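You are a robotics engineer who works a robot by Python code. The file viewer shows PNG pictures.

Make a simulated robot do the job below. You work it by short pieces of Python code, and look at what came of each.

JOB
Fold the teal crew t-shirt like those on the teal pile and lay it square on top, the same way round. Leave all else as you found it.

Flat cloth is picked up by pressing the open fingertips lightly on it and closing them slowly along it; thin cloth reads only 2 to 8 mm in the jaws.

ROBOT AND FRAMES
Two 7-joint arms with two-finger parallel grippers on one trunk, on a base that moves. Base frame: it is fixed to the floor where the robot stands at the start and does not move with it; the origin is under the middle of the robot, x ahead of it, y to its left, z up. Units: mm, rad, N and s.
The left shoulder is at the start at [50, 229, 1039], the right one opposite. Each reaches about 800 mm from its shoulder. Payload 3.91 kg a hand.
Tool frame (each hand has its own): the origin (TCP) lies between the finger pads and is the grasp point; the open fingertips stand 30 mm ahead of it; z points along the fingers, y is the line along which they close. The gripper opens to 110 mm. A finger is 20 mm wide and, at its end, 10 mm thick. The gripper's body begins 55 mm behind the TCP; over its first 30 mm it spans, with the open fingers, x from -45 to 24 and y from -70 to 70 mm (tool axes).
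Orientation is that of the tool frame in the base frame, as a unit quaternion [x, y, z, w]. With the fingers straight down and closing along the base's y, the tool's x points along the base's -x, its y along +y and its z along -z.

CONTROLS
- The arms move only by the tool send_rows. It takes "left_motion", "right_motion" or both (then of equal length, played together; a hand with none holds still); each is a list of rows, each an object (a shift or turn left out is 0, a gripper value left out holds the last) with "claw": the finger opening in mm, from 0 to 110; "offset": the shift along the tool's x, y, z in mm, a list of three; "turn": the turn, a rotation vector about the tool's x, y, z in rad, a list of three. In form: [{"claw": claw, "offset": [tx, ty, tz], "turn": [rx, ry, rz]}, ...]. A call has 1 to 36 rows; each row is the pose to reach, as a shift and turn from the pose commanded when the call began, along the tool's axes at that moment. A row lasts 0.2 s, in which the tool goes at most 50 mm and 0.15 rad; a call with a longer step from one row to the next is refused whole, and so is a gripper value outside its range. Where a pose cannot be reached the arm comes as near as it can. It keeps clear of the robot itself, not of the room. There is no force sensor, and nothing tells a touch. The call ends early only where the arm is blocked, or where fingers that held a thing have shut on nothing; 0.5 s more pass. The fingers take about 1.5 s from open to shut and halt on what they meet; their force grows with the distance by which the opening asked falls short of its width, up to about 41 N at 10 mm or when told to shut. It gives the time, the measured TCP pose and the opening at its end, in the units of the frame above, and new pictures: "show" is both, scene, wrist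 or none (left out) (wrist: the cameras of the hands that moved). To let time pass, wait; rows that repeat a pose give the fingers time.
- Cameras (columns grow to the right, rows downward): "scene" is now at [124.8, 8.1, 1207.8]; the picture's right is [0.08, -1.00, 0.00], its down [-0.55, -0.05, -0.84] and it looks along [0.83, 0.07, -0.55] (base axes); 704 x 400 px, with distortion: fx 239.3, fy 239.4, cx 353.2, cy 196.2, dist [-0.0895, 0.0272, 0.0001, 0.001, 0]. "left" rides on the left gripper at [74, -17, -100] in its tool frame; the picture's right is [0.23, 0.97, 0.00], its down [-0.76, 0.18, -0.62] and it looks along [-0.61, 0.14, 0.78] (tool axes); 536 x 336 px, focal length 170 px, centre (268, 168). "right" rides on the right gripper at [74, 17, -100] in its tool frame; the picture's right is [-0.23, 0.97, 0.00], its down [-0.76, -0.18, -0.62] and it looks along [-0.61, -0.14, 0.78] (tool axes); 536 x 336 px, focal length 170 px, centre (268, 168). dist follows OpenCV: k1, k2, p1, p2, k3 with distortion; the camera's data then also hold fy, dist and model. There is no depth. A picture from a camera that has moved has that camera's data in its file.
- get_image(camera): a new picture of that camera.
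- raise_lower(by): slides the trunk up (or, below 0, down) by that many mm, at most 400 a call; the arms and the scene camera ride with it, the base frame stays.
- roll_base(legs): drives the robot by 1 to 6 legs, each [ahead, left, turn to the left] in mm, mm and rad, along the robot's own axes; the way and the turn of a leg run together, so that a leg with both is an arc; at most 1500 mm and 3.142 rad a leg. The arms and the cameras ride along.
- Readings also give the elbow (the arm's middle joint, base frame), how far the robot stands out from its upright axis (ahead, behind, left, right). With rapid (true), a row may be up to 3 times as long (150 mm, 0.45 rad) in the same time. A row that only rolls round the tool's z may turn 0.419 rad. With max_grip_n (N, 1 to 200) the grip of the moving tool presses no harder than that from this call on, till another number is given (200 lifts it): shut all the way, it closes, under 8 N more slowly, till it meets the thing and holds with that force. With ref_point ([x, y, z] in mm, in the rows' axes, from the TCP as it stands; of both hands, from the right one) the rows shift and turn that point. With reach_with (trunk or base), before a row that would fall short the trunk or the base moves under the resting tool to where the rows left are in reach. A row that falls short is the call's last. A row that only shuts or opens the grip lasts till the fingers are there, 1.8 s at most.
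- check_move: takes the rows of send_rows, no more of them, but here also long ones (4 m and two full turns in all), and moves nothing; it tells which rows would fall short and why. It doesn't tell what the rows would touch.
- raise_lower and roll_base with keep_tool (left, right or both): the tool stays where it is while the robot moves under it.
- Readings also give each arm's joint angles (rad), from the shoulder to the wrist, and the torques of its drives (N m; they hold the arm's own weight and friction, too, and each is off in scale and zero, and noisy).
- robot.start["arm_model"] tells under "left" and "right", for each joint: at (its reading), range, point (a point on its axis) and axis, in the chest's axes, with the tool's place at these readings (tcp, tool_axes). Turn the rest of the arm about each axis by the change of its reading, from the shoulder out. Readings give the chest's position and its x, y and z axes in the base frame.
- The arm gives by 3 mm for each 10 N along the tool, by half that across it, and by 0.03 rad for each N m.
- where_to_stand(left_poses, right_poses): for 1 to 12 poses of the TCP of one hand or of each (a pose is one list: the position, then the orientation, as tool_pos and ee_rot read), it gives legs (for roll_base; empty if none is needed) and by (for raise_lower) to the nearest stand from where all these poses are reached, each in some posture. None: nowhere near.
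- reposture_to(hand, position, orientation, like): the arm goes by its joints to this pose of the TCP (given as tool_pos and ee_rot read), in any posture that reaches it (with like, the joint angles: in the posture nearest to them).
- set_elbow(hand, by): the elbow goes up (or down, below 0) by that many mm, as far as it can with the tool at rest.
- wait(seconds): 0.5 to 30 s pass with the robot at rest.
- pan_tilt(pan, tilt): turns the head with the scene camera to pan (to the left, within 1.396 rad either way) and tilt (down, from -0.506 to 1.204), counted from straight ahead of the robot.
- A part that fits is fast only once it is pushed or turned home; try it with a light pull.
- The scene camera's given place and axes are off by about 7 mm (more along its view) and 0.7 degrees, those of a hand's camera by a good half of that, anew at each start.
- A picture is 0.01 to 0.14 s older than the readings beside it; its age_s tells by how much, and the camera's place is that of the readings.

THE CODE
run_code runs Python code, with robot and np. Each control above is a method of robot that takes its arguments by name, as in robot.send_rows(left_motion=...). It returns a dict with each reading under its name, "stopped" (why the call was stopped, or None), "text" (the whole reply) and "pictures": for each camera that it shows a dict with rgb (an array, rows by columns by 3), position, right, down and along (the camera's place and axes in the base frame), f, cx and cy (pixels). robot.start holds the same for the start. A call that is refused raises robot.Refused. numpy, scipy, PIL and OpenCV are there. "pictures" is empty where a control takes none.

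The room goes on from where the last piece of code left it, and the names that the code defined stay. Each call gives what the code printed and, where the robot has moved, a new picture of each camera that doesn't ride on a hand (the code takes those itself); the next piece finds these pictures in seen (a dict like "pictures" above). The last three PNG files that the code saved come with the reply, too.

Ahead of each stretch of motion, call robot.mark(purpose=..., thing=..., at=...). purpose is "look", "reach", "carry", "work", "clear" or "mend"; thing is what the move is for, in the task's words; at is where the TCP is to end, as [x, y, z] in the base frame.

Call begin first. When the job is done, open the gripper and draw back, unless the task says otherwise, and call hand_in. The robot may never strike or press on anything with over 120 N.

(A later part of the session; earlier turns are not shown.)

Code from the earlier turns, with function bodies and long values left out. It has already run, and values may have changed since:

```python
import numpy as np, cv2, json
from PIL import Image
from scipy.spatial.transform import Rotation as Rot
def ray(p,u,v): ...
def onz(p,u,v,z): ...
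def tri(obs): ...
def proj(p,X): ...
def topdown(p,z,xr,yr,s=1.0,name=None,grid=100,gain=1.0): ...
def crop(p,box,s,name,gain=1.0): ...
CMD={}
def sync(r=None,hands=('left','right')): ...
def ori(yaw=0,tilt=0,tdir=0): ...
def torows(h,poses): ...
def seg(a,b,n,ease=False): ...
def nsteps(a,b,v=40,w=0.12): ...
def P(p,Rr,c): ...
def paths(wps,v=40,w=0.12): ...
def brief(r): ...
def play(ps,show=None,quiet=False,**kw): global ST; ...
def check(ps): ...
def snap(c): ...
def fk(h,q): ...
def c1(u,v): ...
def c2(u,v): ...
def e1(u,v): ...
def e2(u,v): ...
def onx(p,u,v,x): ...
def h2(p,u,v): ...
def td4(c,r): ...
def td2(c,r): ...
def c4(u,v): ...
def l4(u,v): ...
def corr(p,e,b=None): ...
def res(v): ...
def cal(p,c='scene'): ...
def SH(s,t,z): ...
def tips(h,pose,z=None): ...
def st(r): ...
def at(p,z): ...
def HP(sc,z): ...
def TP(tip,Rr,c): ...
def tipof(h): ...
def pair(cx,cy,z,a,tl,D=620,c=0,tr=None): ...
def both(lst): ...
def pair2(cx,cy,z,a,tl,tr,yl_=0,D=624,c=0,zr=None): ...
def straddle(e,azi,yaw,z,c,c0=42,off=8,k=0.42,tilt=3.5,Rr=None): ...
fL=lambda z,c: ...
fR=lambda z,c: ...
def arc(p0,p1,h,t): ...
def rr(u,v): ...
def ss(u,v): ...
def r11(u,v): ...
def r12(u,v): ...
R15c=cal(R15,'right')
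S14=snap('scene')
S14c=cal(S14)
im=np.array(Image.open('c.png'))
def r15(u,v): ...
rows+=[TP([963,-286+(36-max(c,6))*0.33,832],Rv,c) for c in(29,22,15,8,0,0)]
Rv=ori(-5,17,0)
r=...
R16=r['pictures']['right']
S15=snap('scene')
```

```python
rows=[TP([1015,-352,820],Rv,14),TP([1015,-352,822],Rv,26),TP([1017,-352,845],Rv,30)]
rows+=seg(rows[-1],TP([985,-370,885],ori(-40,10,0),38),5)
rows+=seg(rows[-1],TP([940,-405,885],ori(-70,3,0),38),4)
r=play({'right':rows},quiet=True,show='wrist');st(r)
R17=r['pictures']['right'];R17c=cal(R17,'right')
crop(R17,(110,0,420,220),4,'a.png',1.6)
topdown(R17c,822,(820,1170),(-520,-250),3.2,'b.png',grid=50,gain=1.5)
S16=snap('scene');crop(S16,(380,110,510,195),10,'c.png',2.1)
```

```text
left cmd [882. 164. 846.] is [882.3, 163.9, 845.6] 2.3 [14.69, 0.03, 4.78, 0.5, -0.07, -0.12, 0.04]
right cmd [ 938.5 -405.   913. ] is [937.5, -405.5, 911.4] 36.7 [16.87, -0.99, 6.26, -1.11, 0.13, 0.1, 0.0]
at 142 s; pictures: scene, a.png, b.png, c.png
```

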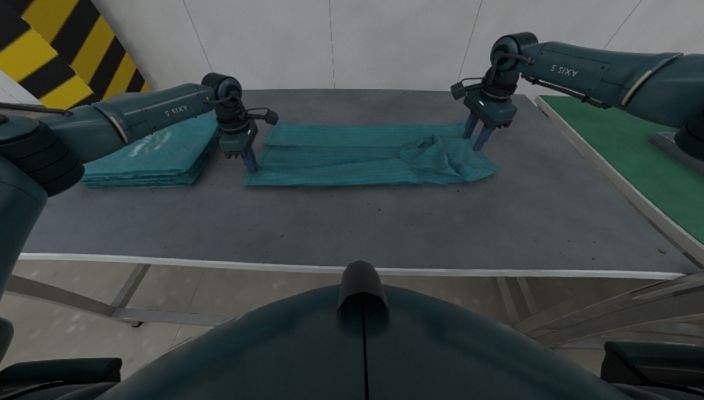

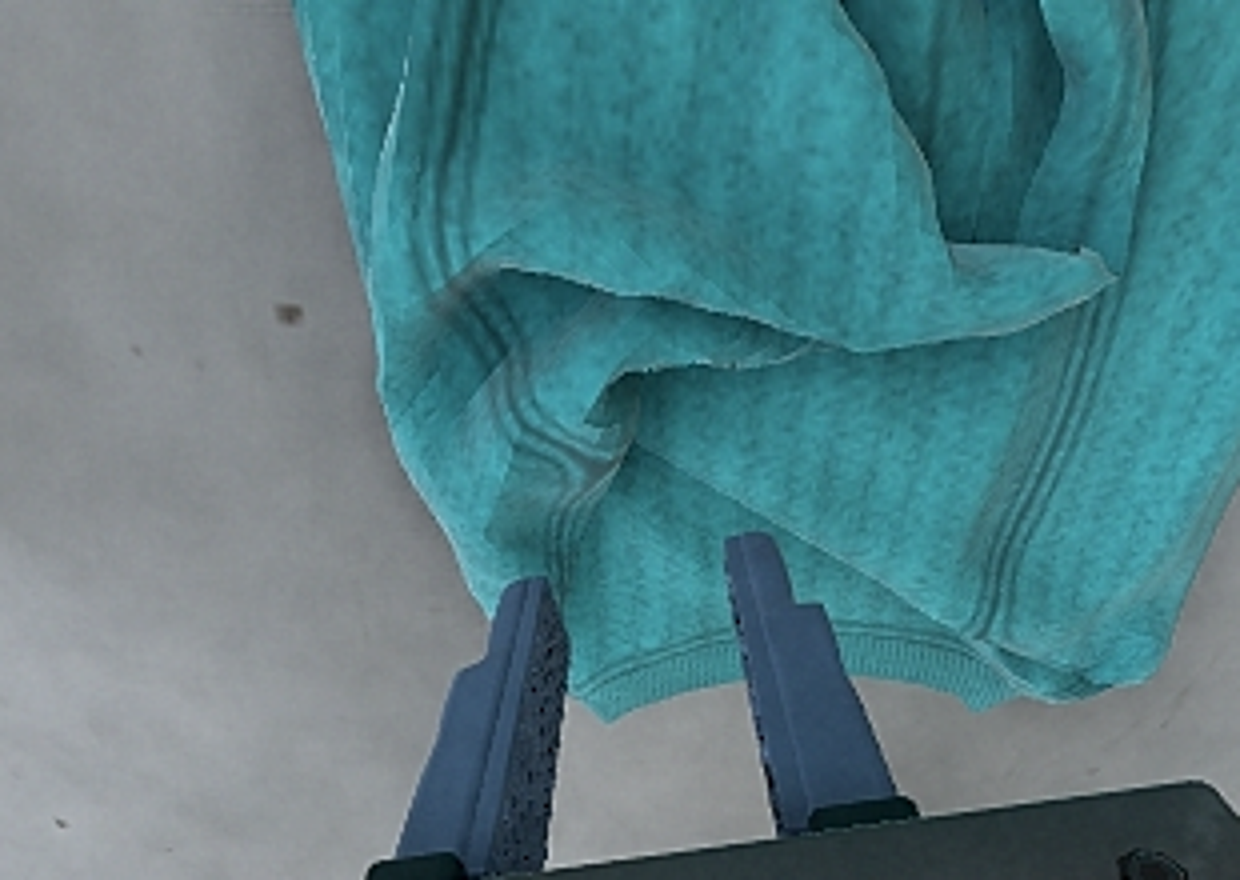

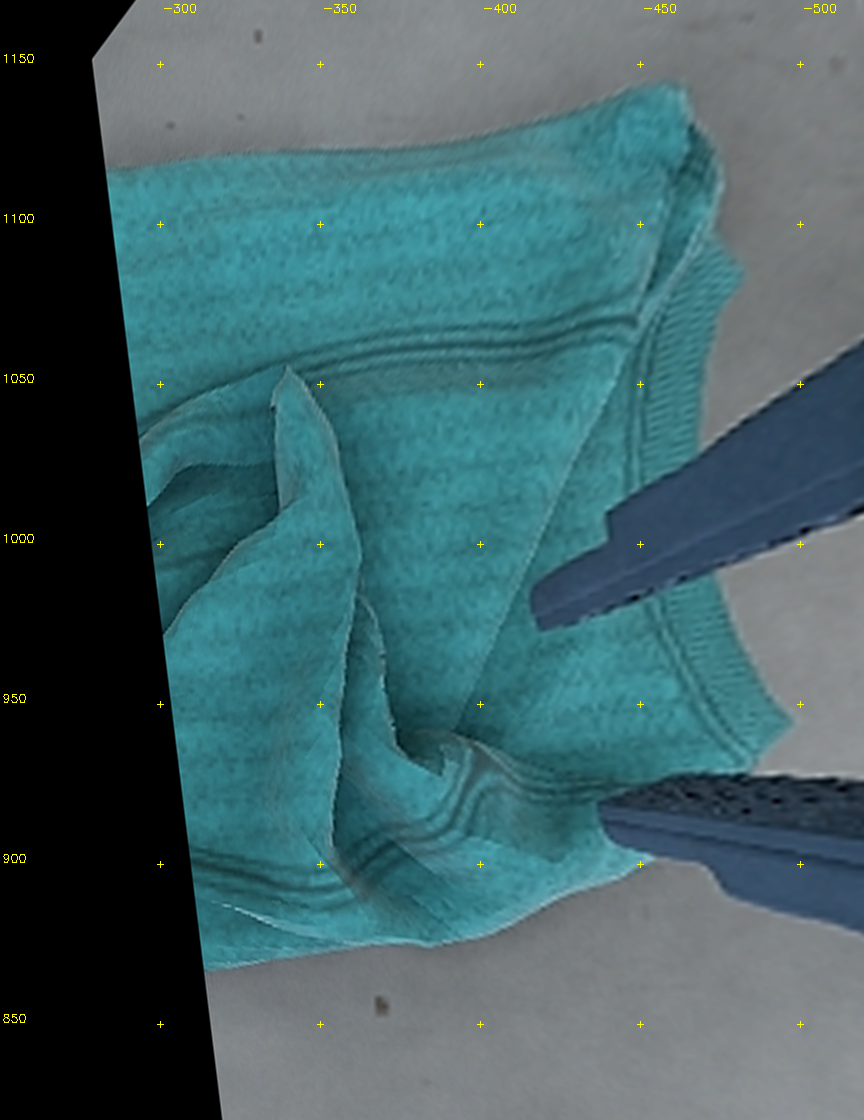

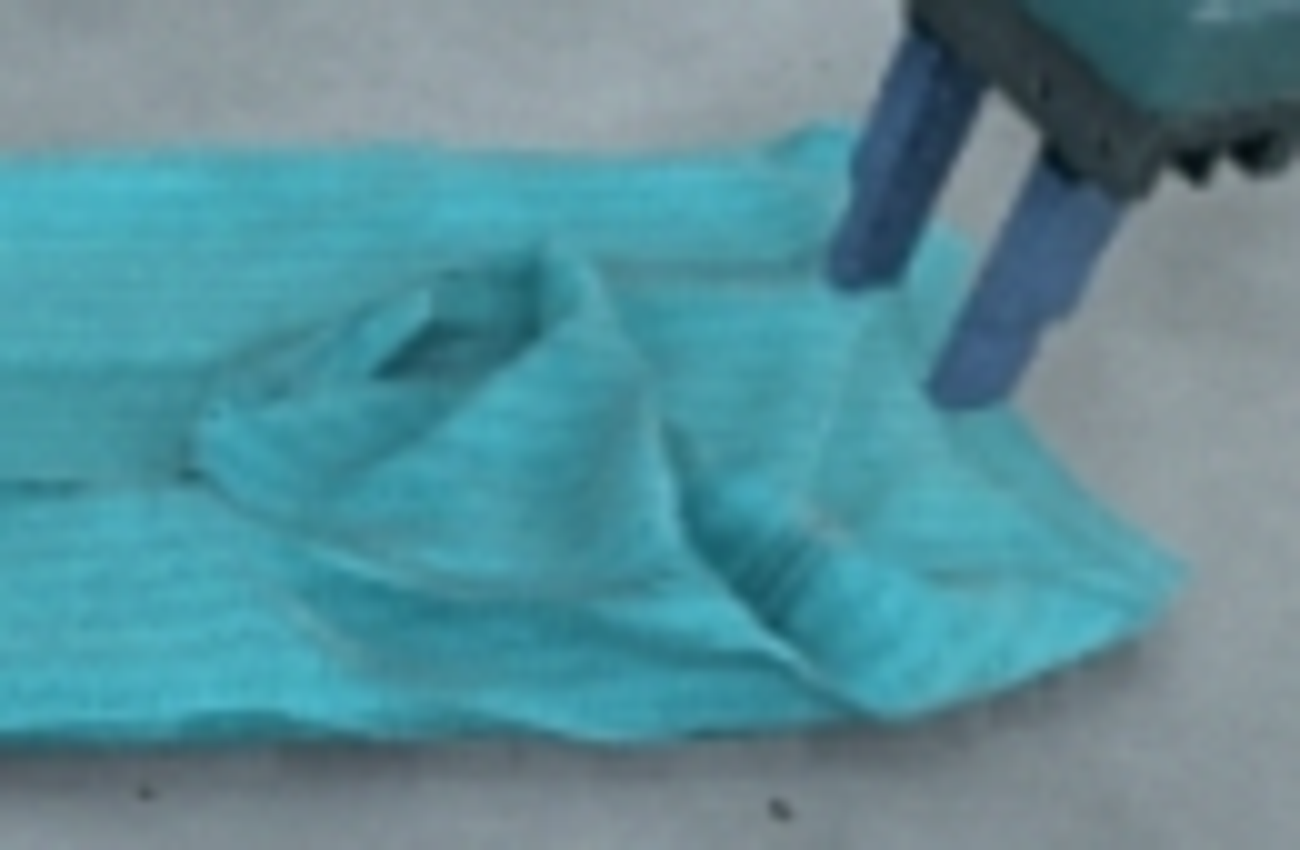

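```python
robot.mark(purpose='mend',thing='near shoulder of the teal crew t-shirt',at=[915,-452,850])
Rv=ori(-97)
rows=paths({'right':[TP([927,-408,850],Rv,36),TP([927,-408,828],Rv,36),TP([927,-408,816],Rv,36)]},v=16,w=0.14)['right']
rows+=[TP([927-(36-max(c,6))*0.2,-408,816],Rv,c) for c in(29,22,15,8,0,0)]
r=play({'right':rows},quiet=True);st(r)
if r['right_opening']>1:
    r=play(paths({'right':[TP([915,-418,845],Rv,0),TP([885,-445,862],Rv,0),TP([858,-458,848],Rv,0)]},v=16),quiet=True);st(r)
R17=snap('right');crop(R17,(60,0,480,240),3,'a.png',1.6)
S16=snap('scene');crop(S16,(380,110,520,200),10,'b.png',2.1)
```

```text
left cmd [882. 164. 846.] is [882.3, 163.8, 845.5] 2.3 [14.41, 0.1, 4.76, 0.51, -0.07, -0.03, 0.04]
right cmd [ 921. -408.  844.] is [921.0, -408.2, 842.8] 2.7 [16.6, -0.24, 5.92, -0.54, 0.08, 0.02, 0.08]
left cmd [882. 164. 846.] is [882.3, 163.7, 845.7] 2.3 [14.3, -0.05, 4.6, 0.61, -0.1, -0.06, 0.01]
right cmd [ 858. -458.  876.] is [857.1, -457.8, 874.5] 2.7 [13.54, -0.81, 6.82, -0.73, -0.12, -0.03, 0.05]
at 151 s; pictures: scene, a.png, b.png
```

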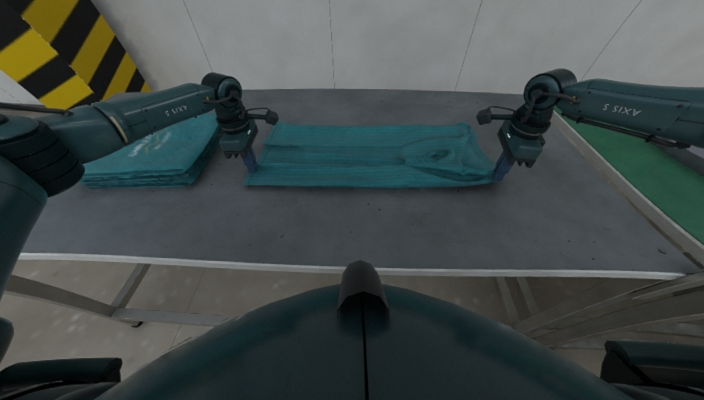

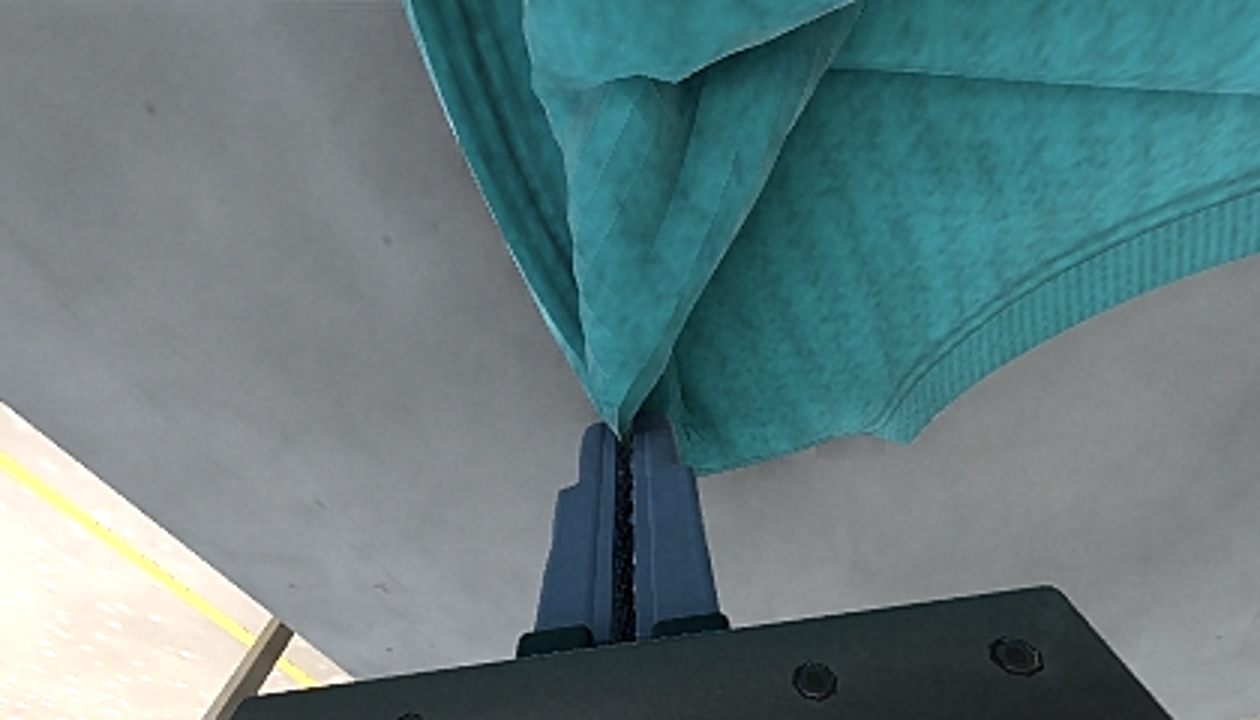

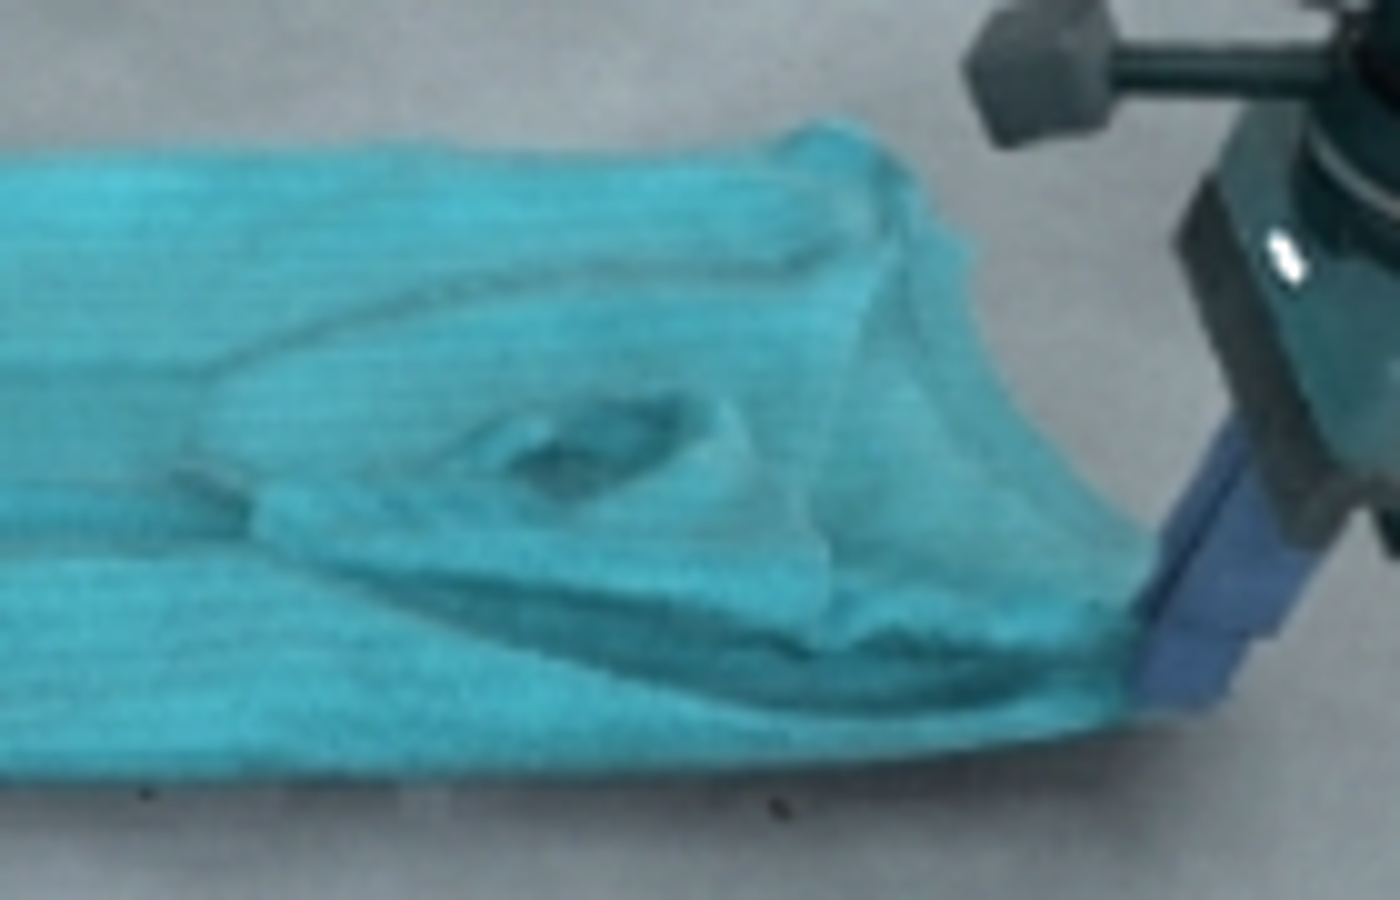

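```python
r=play(paths({'right':[TP([880,-456,858],Rv,0),TP([905,-452,842],Rv,0),TP([916,-449,818],Rv,0)]},v=16),quiet=True,show='wrist');st(r)
R17=r['pictures']['right'];crop(R17,(60,0,480,240),3,'a.png',1.6)
S16=snap('scene');crop(S16,(380,110,520,200),10,'b.png',2.1)
topdown(cal(S16),812,(780,1200),(-560,240),1.7,'td.png',grid=50,gain=1.6);
```

```text
left cmd [882. 164. 846.] is [882.3, 163.8, 845.7] 2.3 [13.93, -0.39, 4.82, 0.32, -0.05, -0.02, 0.05]
right cmd [ 916. -449.  846.] is [915.7, -449.2, 845.0] 2.7 [15.79, 0.35, 6.17, -0.45, -0.15, -0.12, 0.08]
at 153 s; pictures: scene, a.png, b.png, td.png
```

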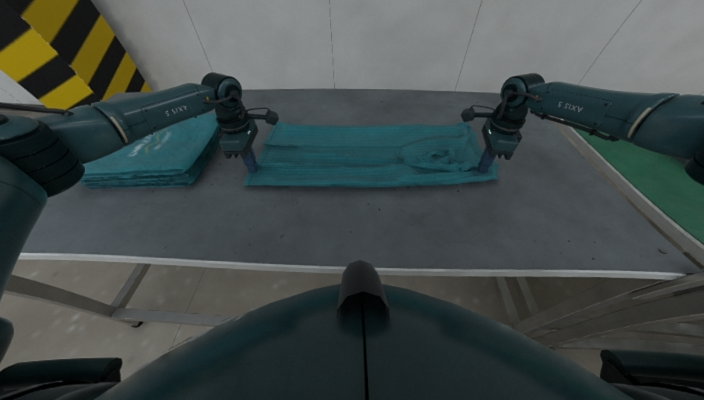

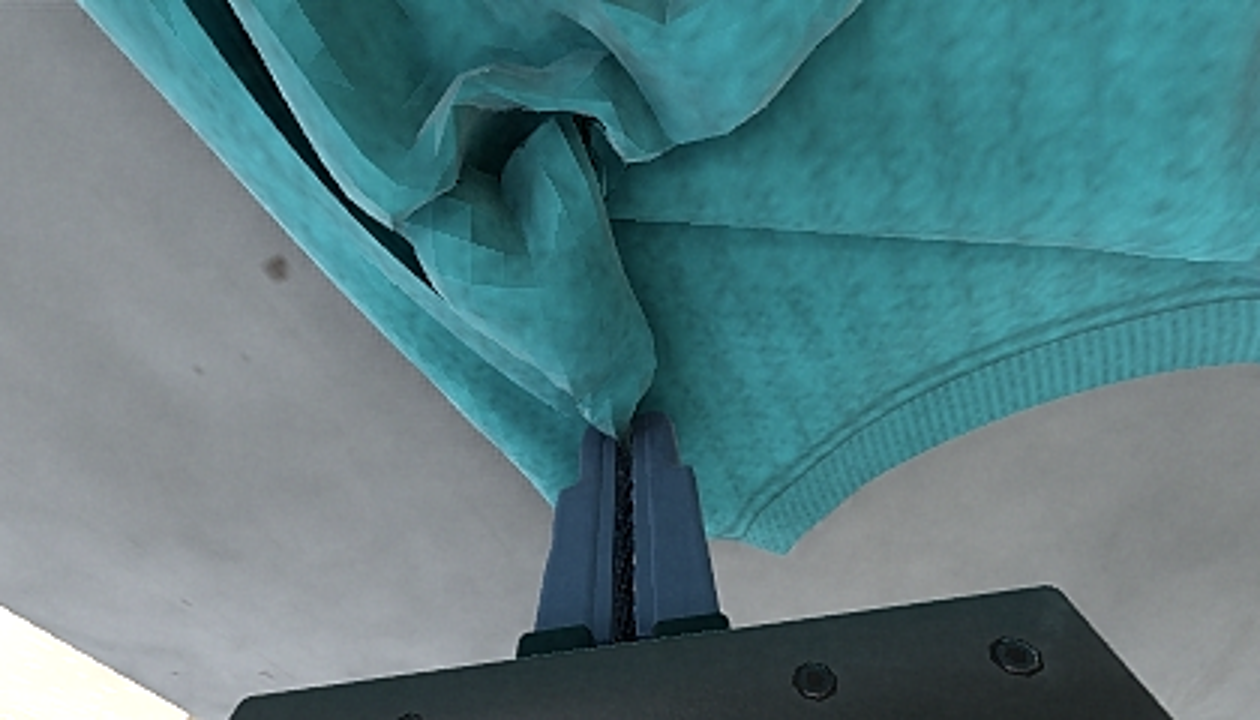

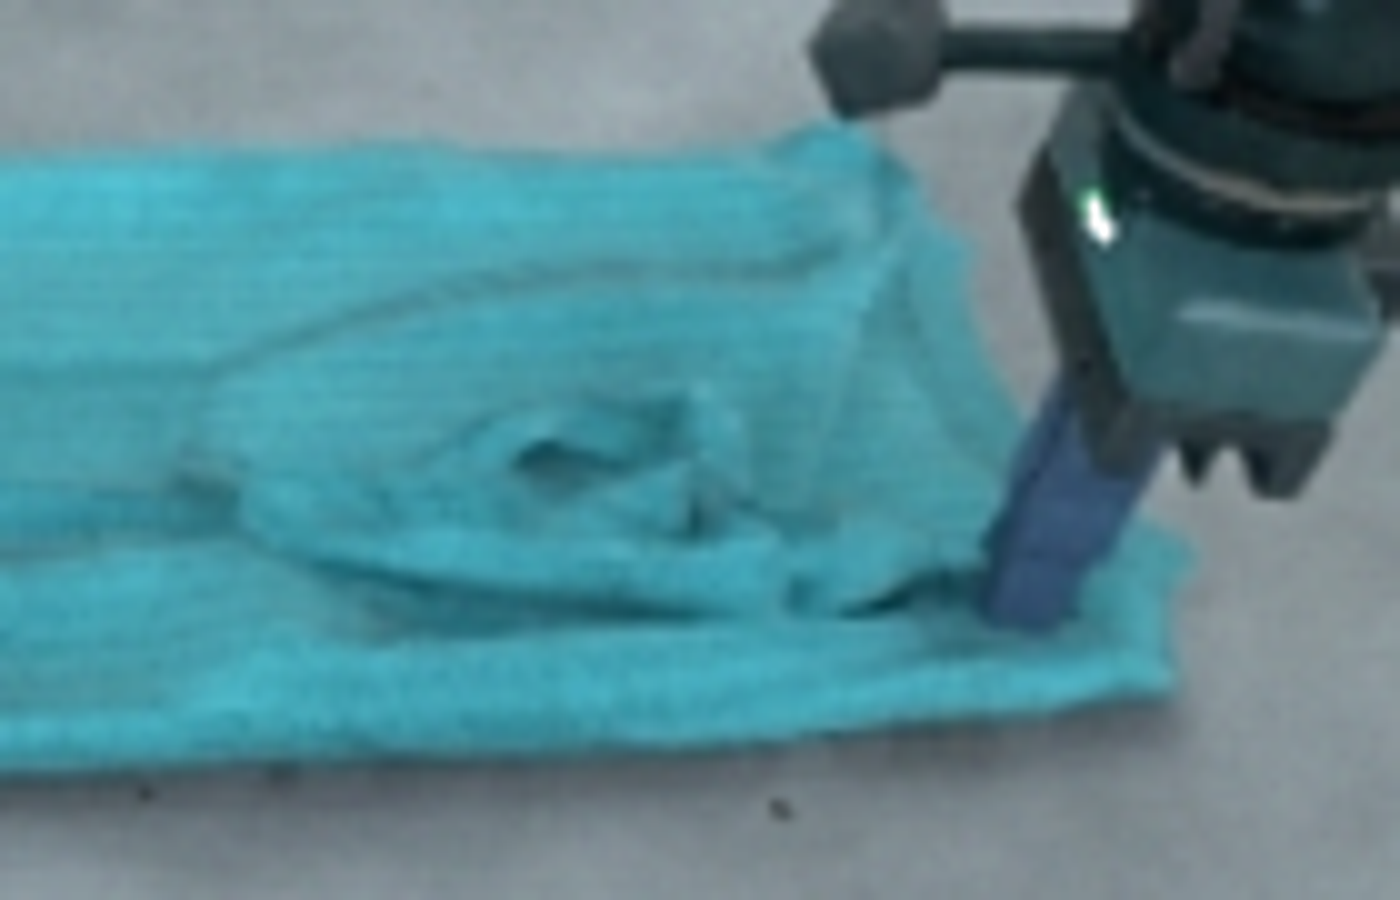

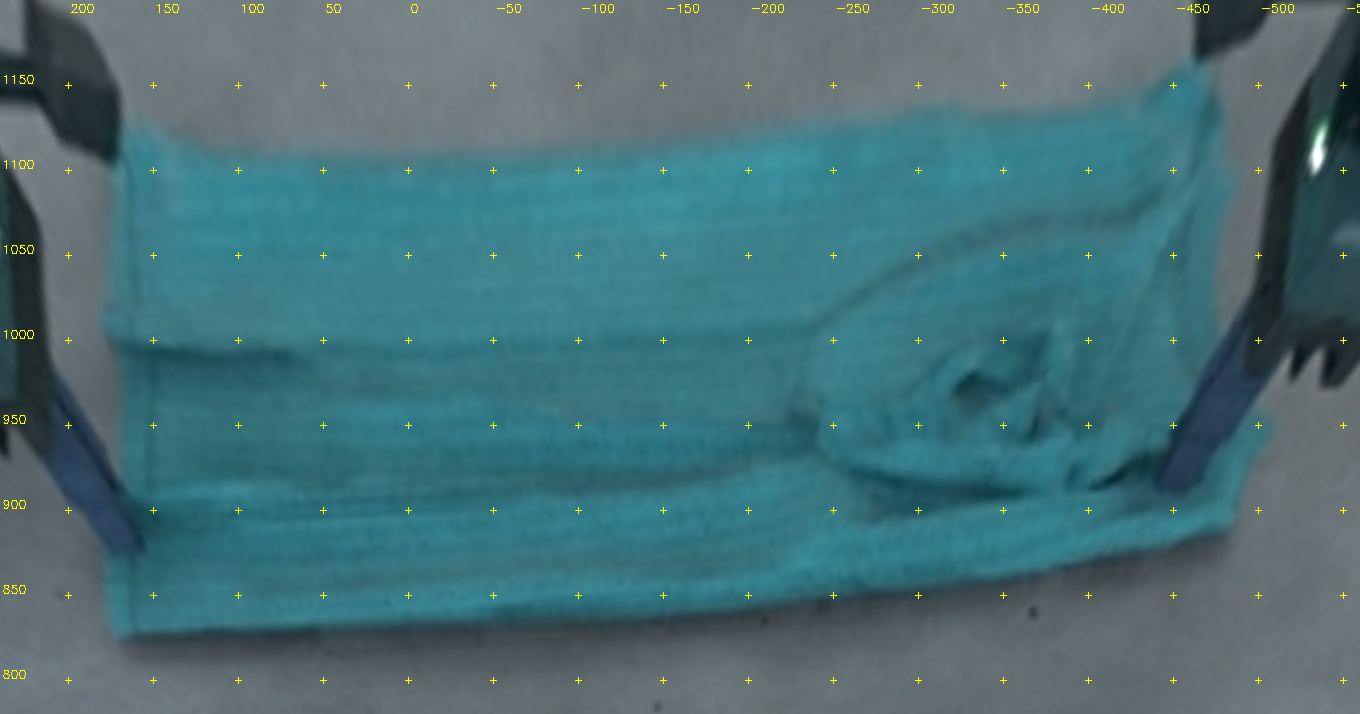

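```python
rows=[TP([917,-449,817],Rv,14),TP([919,-449,818],Rv,24),TP([932,-448,822],Rv,24),TP([938,-447,848],Rv,28)]
rows+=seg(rows[-1],TP([965,-385,885],ori(-75,8,0),38),3)
rows+=seg(rows[-1],TP([985,-372,890],ori(-62,12,0),38),2)
r=play({'right':rows},quiet=True,show='wrist');st(r)
R18=r['pictures']['right'];R18c=cal(R18,'right')
crop(R18,(110,0,380,190),5,'a.png',1.6)
topdown(R18c,826,(820,1120),(-500,-220),3.6,'b.png',grid=50,gain=1.5)
S17=snap('scene');S17c=cal(S17);crop(S17,(380,115,510,195),10,'c.png',2.1)
```

```text
left cmd [882. 164. 846.] is [882.4, 163.8, 845.4] 2.3 [14.37, 0.03, 4.68, 0.11, -0.04, -0.05, 0.02]
right cmd [ 979.2 -372.   917.4] is [979.5, -372.7, 916.1] 37.8 [17.71, -0.25, 6.25, -0.42, -0.19, -0.19, 0.03]
at 155 s; pictures: scene, a.png, b.png, c.png
```

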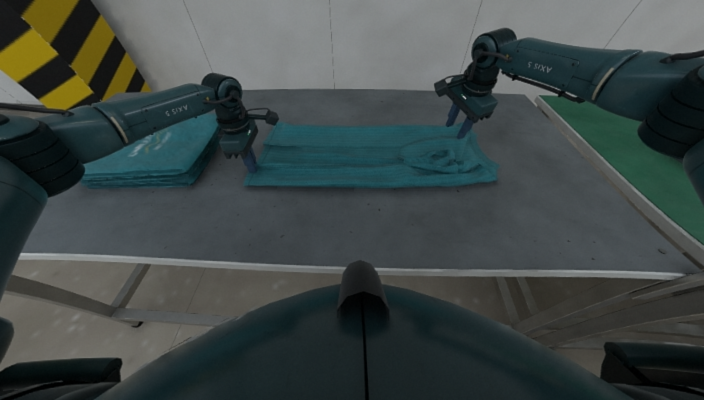

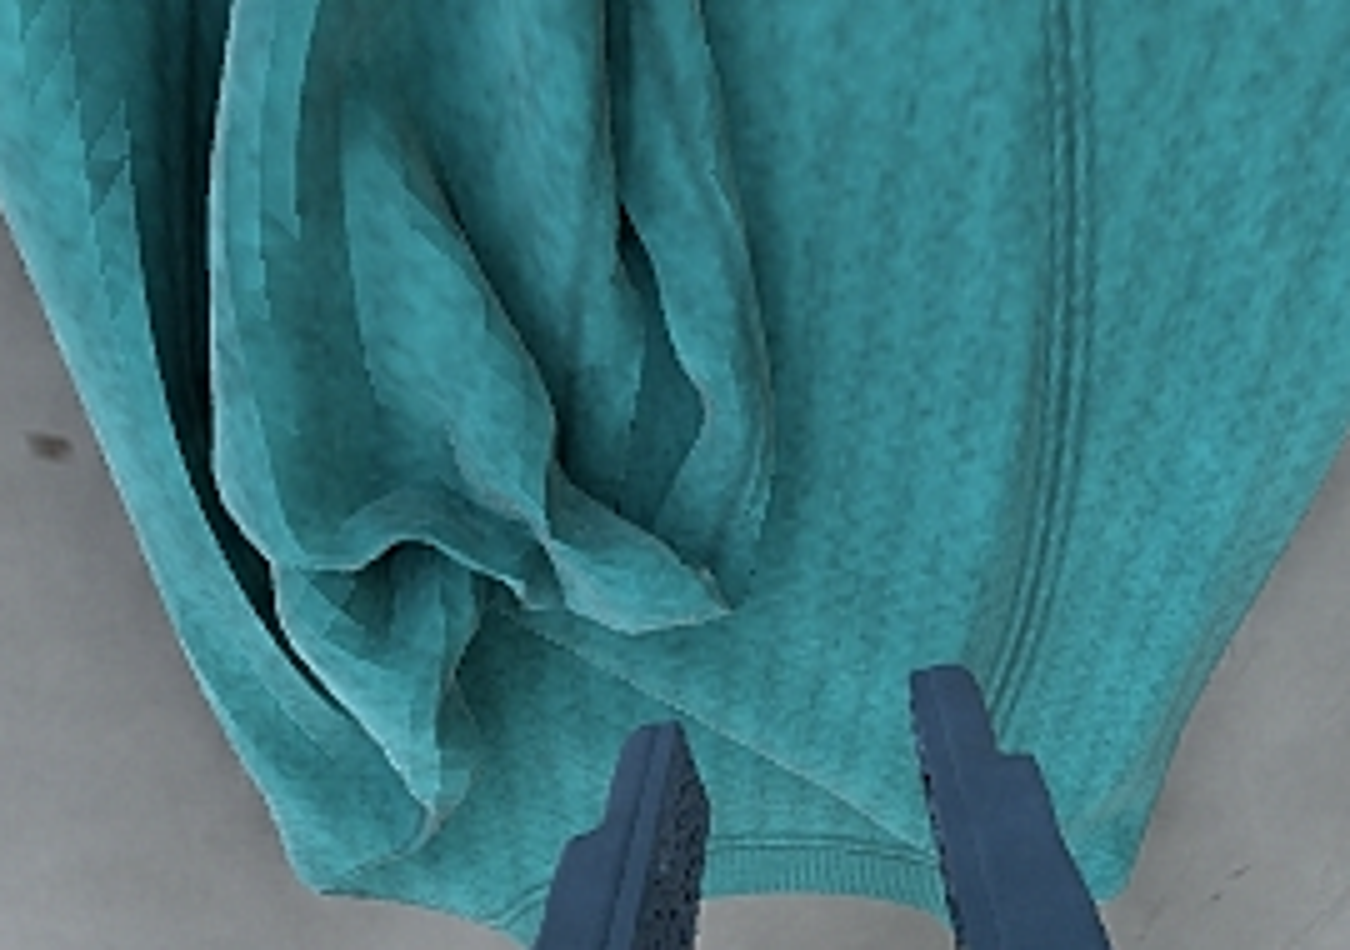

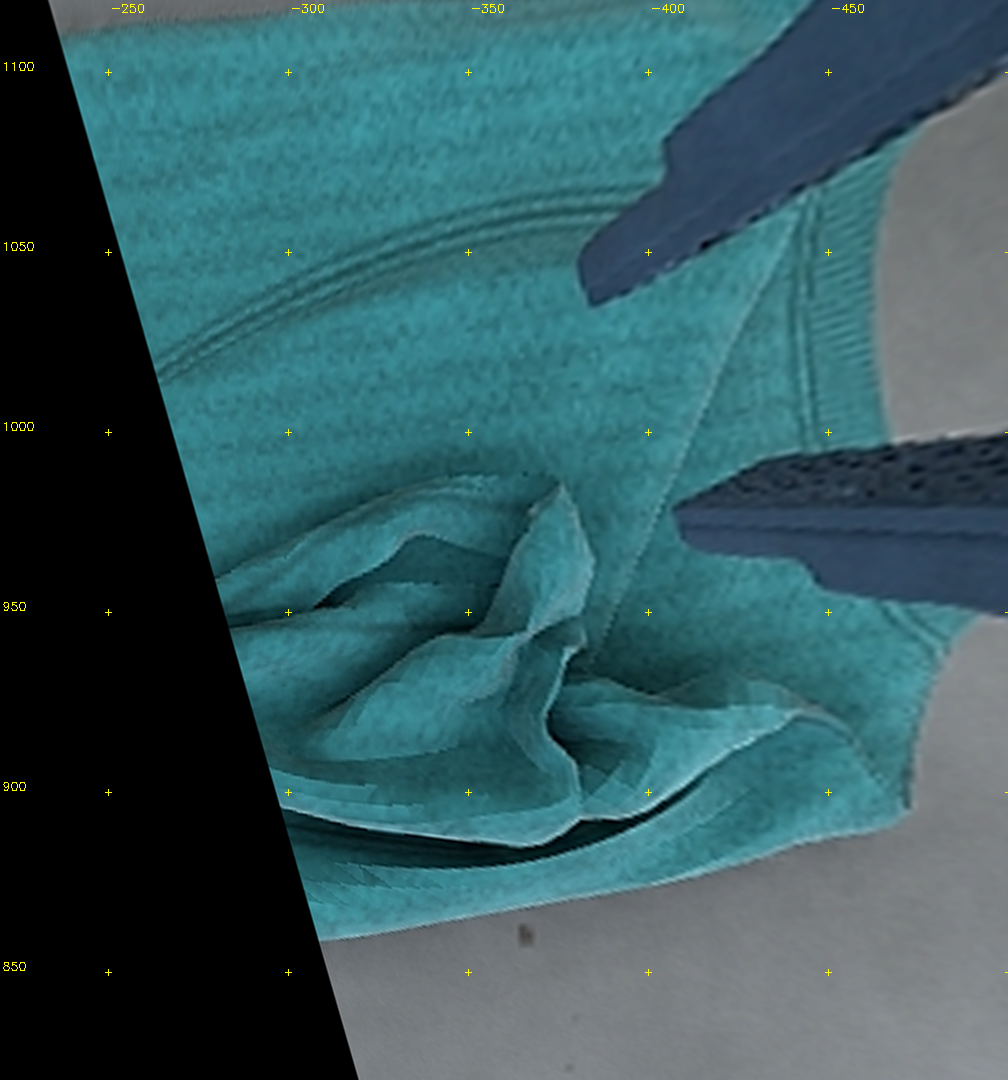

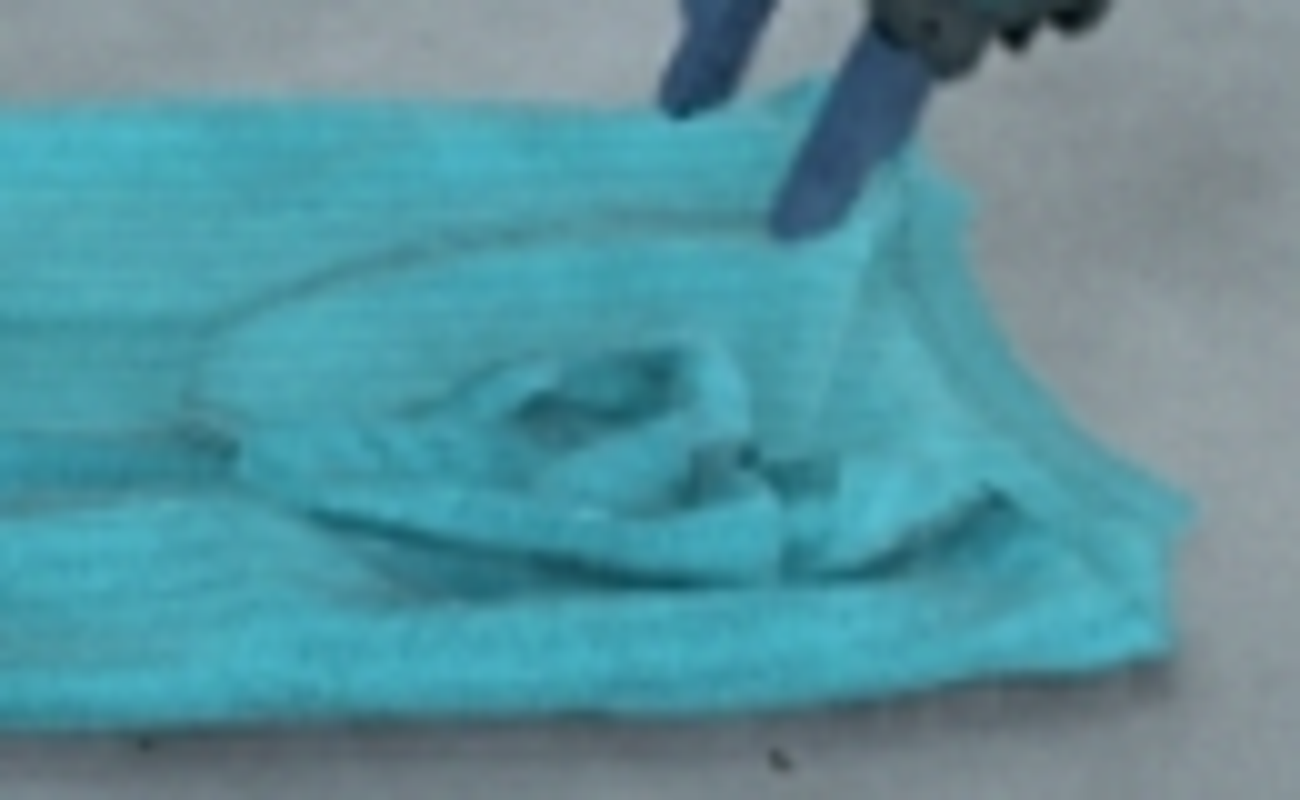

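```python
robot.mark(purpose='mend',thing='sleeve of the teal crew t-shirt',at=[1035,-350,850])
Rv=ori(-8,12,0)
rows=paths({'right':[TP([974,-373,852],Rv,36),TP([974,-373,830],Rv,36),TP([974,-373,819],Rv,36)]},v=16,w=0.14)['right']
rows+=[TP([974,-373,819],Rv,c) for c in(26,16,8,0,0)]
r=play({'right':rows},quiet=True);st(r)
if r['right_opening']>1:
    r=play(paths({'right':[TP([984,-371,836],Rv,0),TP([1032,-352,838],ori(-8,19,0),0)]},v=14),quiet=True);st(r)
R19=snap('right');crop(R19,(60,0,480,240),3,'a.png',1.6)
S18=snap('scene');crop(S18,(380,110,520,200),10,'b.png',2.1)
topdown(cal(S18),812,(780,1200),(-560,240),1.7,'td.png',grid=50,gain=1.6);
```

```text
left cmd [882. 164. 846.] is [882.3, 163.8, 845.5] 2.3 [14.22, -0.39, 4.55, 0.54, -0.06, -0.03, 0.03]
right cmd [ 968.2 -373.   846.4] is [968.0, -373.3, 845.3] 2.7 [17.2, -0.05, 5.74, -0.58, -0.13, -0.09, 0.07]
left cmd [882. 164. 846.] is [882.4, 163.8, 845.5] 2.3 [14.22, -0.19, 4.7, 0.28, 0.02, -0.06, 0.01]
right cmd [1022.9 -352.   864.5] is [1021.9, -351.7, 862.4] 2.7 [18.86, 0.38, 4.89, -0.54, -0.24, -0.3, 0.09]
at 162 s; pictures: scene, a.png, b.png, td.png
```

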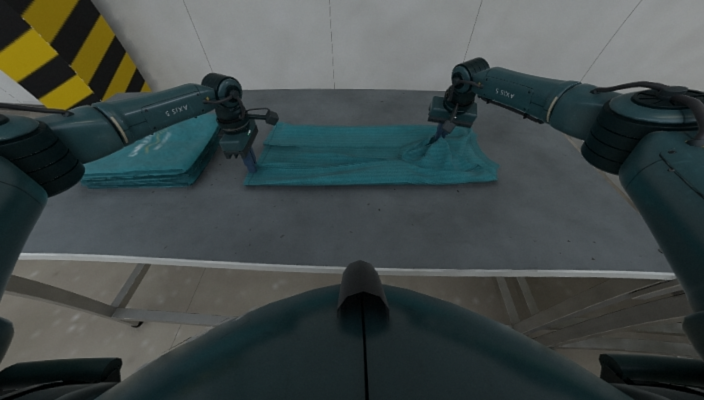

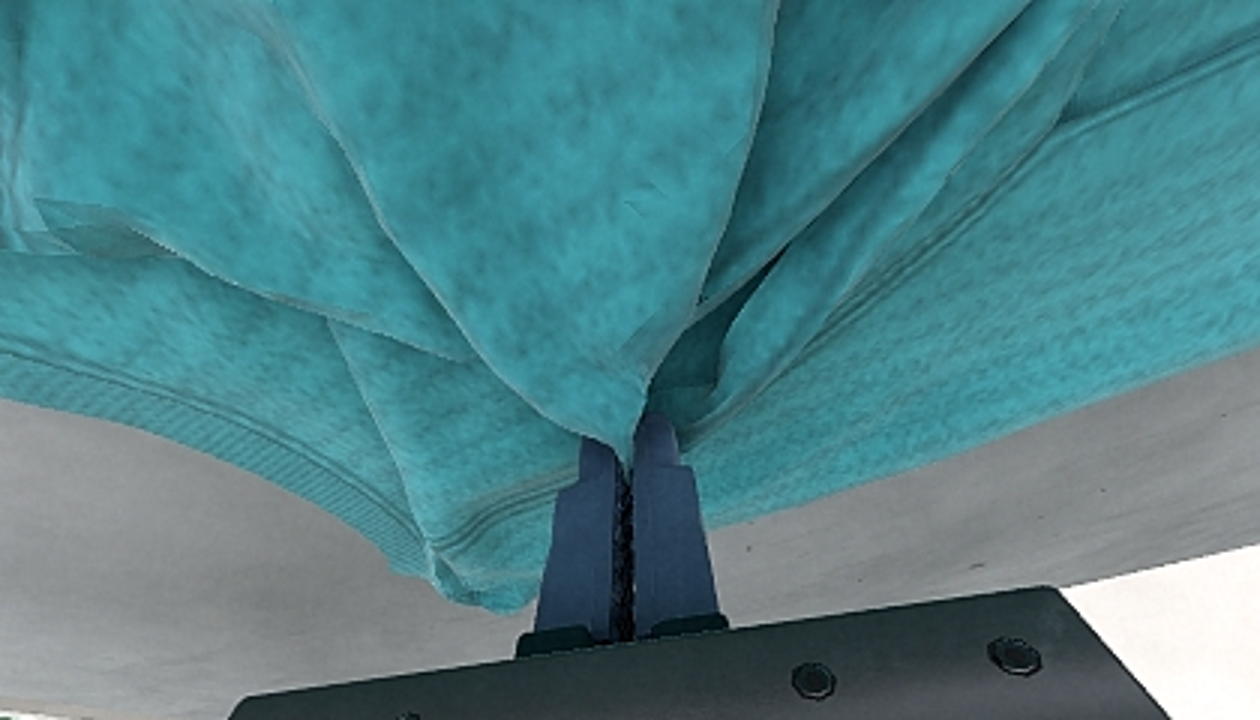

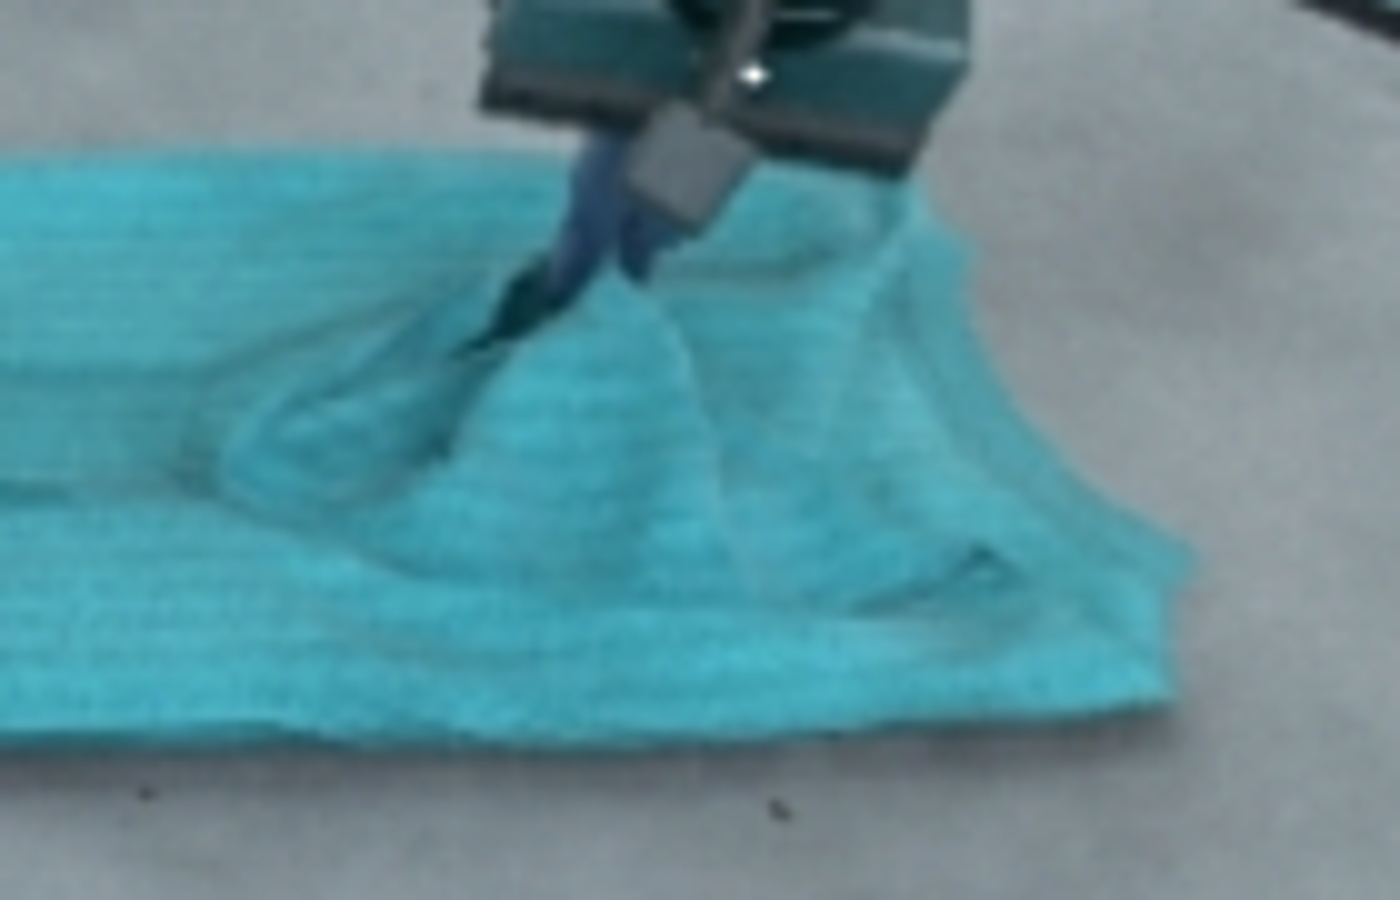

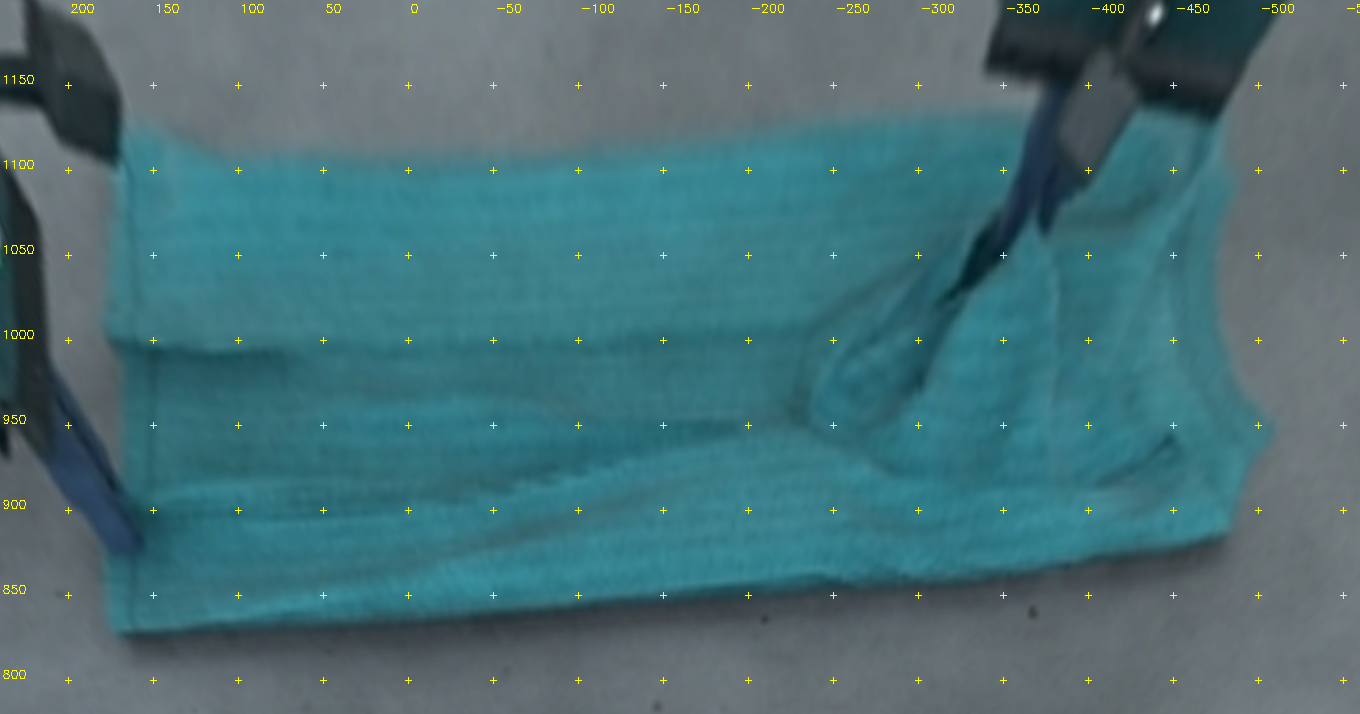

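```python
robot.mark(purpose='clear',thing='teal crew t-shirt',at=[1000,-300,920])
Rl=CMD['left'][1];Rv=CMD['right'][1]
ps={'left':[TP([886,164,816],Rl,0),TP([888,164,815],Rl,0),TP([889,164,815],Rl,14),TP([893,164,815],Rl,24),TP([908,165,817],Rl,24),TP([924,166,821],Rl,24),TP([932,167,845],Rl,30)],
    'right':[TP([1036,-351,826],Rv,0),TP([1038,-350,817],Rv,0),TP([1038,-350,818],Rv,14),TP([1038,-350,819],Rv,24),TP([1039,-350,826],Rv,26),TP([1040,-350,845],Rv,28),TP([1035,-345,868],Rv,32)]}
r=play(ps,quiet=True);st(r)
robot.mark(purpose='reach',thing='hem of the teal crew t-shirt',at=[1050,172,835])
r=play(paths({'left':[TP([985,110,890],ori(35,20,0),42)],'right':[TP([900,-200,900],ori(-70,20,70),42)]},v=35,w=0.13),quiet=True,show='wrist');st(r)
L20,R20=r['pictures']['left'],r['pictures']['right']
S19=snap('scene');crop(S19,(220,105,510,200),5,'c.png',1.9)
r=robot.roll_base(legs=[[-4,92,-0.035]]);ST=r;sync(r);brief(r)
```

```text
left cmd [932. 167. 873.] is [932.7, 167.6, 872.3] 30.0 [15.78, -0.37, 3.81, 0.07, -0.04, 0.01, -0.05]
right cmd [1025.9 -345.   894.5] is [1025.4, -344.9, 893.2] 31.6 [18.11, -0.23, 5.39, -1.02, -0.02, -0.15, 0.03]
left cmd [975.4 110.  916.3] is [975.6, 109.4, 915.7] 41.7 [15.94, -0.75, 4.61, -0.16, -0.15, -0.27, -0.06]
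right cmd [ 896.7 -209.   926.3] is [896.8, -209.4, 925.5] 40.6 [16.65, -0.68, 7.3, -0.86, 0.25, -0.21, 0.01]
stopped None
time_s 168.0
left_tool_pos [976.7, 173.9, 915.8]
left_ee_rot [-0.279, 0.944, -0.056, 0.164]
left_opening 41.7
left_joint angles [1.613, 0.478, -1.648, 1.023, -1.674, 1.232, -2.026]
left_elbow [640.0, 305.2, 1102.0]
right_tool_pos [885.4, -142.3, 925.5]
right_ee_rot [0.58, 0.795, 0.17, -0.044]
right_opening 40.6
right_joint angles [1.674, 0.543, -1.691, 1.391, -1.353, 1.187, -1.035]
right_elbow [654.0, -420.1, 1117.1]
robot x, y, heading [318.7, -58.8, 0.034]
chest position [317.6, -59.2, 1091.2]
stands out [700.0, 300.0, 420.0, 440.0]
at 168 s; pictures: scene, c.png
```

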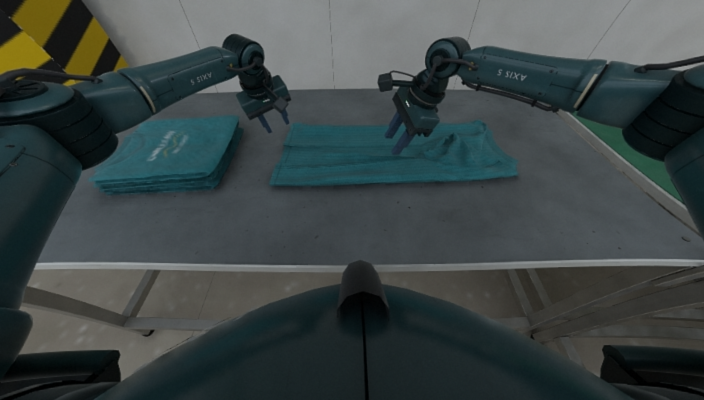

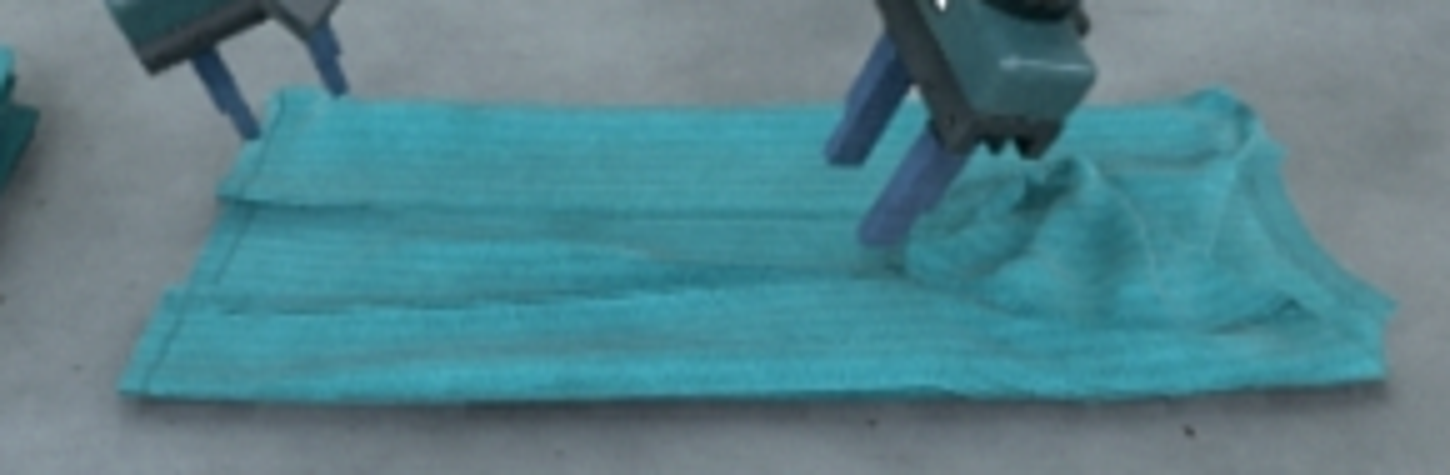

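```python
ZTAB=803.5
def low(Rr,c):
    return min(Rr.apply([x,sg*(c/2+y),30])[2] for x in(-9,9) for sg in(1,-1) for y in(0,7))
def lean(Rr,deg,azi):
    a=np.radians(azi);return Rot.from_rotvec(np.array([np.sin(a),-np.cos(a),0])*np.radians(deg))*Rr
def edgepose(e,azi,Rr,c,dz,c0=42,off=9,k=0.42):
    """fingertips straddle edge point e (azi points into the cloth); dz = height of the lowest tip corner over the table"""
    u=np.array([np.cos(np.radians(azi)),np.sin(np.radians(azi)),0])
    tip=np.array([e[0],e[1],0.])+u*(off+(c0-max(c,8))*k)
    p=tip-Rr.apply([0,0,30]);p[2]=ZTAB+dz-low(Rr,max(c,4))
    return P(p,Rr,c)
L21=snap('left');topdown(cal(L21,'left'),812,(900,1200),(30,330),3,'a.png',grid=50,gain=1.4)
S20=snap('scene');topdown(cal(S20),810,(760,1200),(-100,400),2.4,'b.png',grid=50,gain=1.6)
RL=lean(ori(2,33,2),7,-88);RR=lean(ori(-88,33,92),6,2)
eL=(1088,177);eR=(828,160)
W={'left':[edgepose(eL,-88,RL,42,40),edgepose(eL,-88,RL,42,0),edgepose(eL,-88,RL,0,0),TP([1080,160,930],RL,0),TP([1068,200,930],RL,0)],
   'right':[edgepose(eR,2,RR,42,50),edgepose(eR,2,RR,42,0),edgepose(eR,2,RR,0,0),TP([845,150,930],RR,0),TP([833,190,930],RR,0)]}
ps=paths(W,v=45,w=0.14);print(len(ps['left']));c=check(ps)
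```

```text
14
left hand would fall short: row 7, 8, 9, 10 (row 7: the arm would meet the other arm; short by 4.0 mm and 0.017 rad; another posture of the arm reaches the last pose; with reach_with the robot looks for a place from which the rows are in reach)
right hand would fall short: row 11 (row 11: the arm would meet the other arm; short by 20.0 mm and 0.0 rad; the last pose is in reach with the trunk moved by 50.0 mm; with reach_with the robot looks for a place from which the rows are in reach)
at 168 s; pictures: scene, a.png, b.png
```

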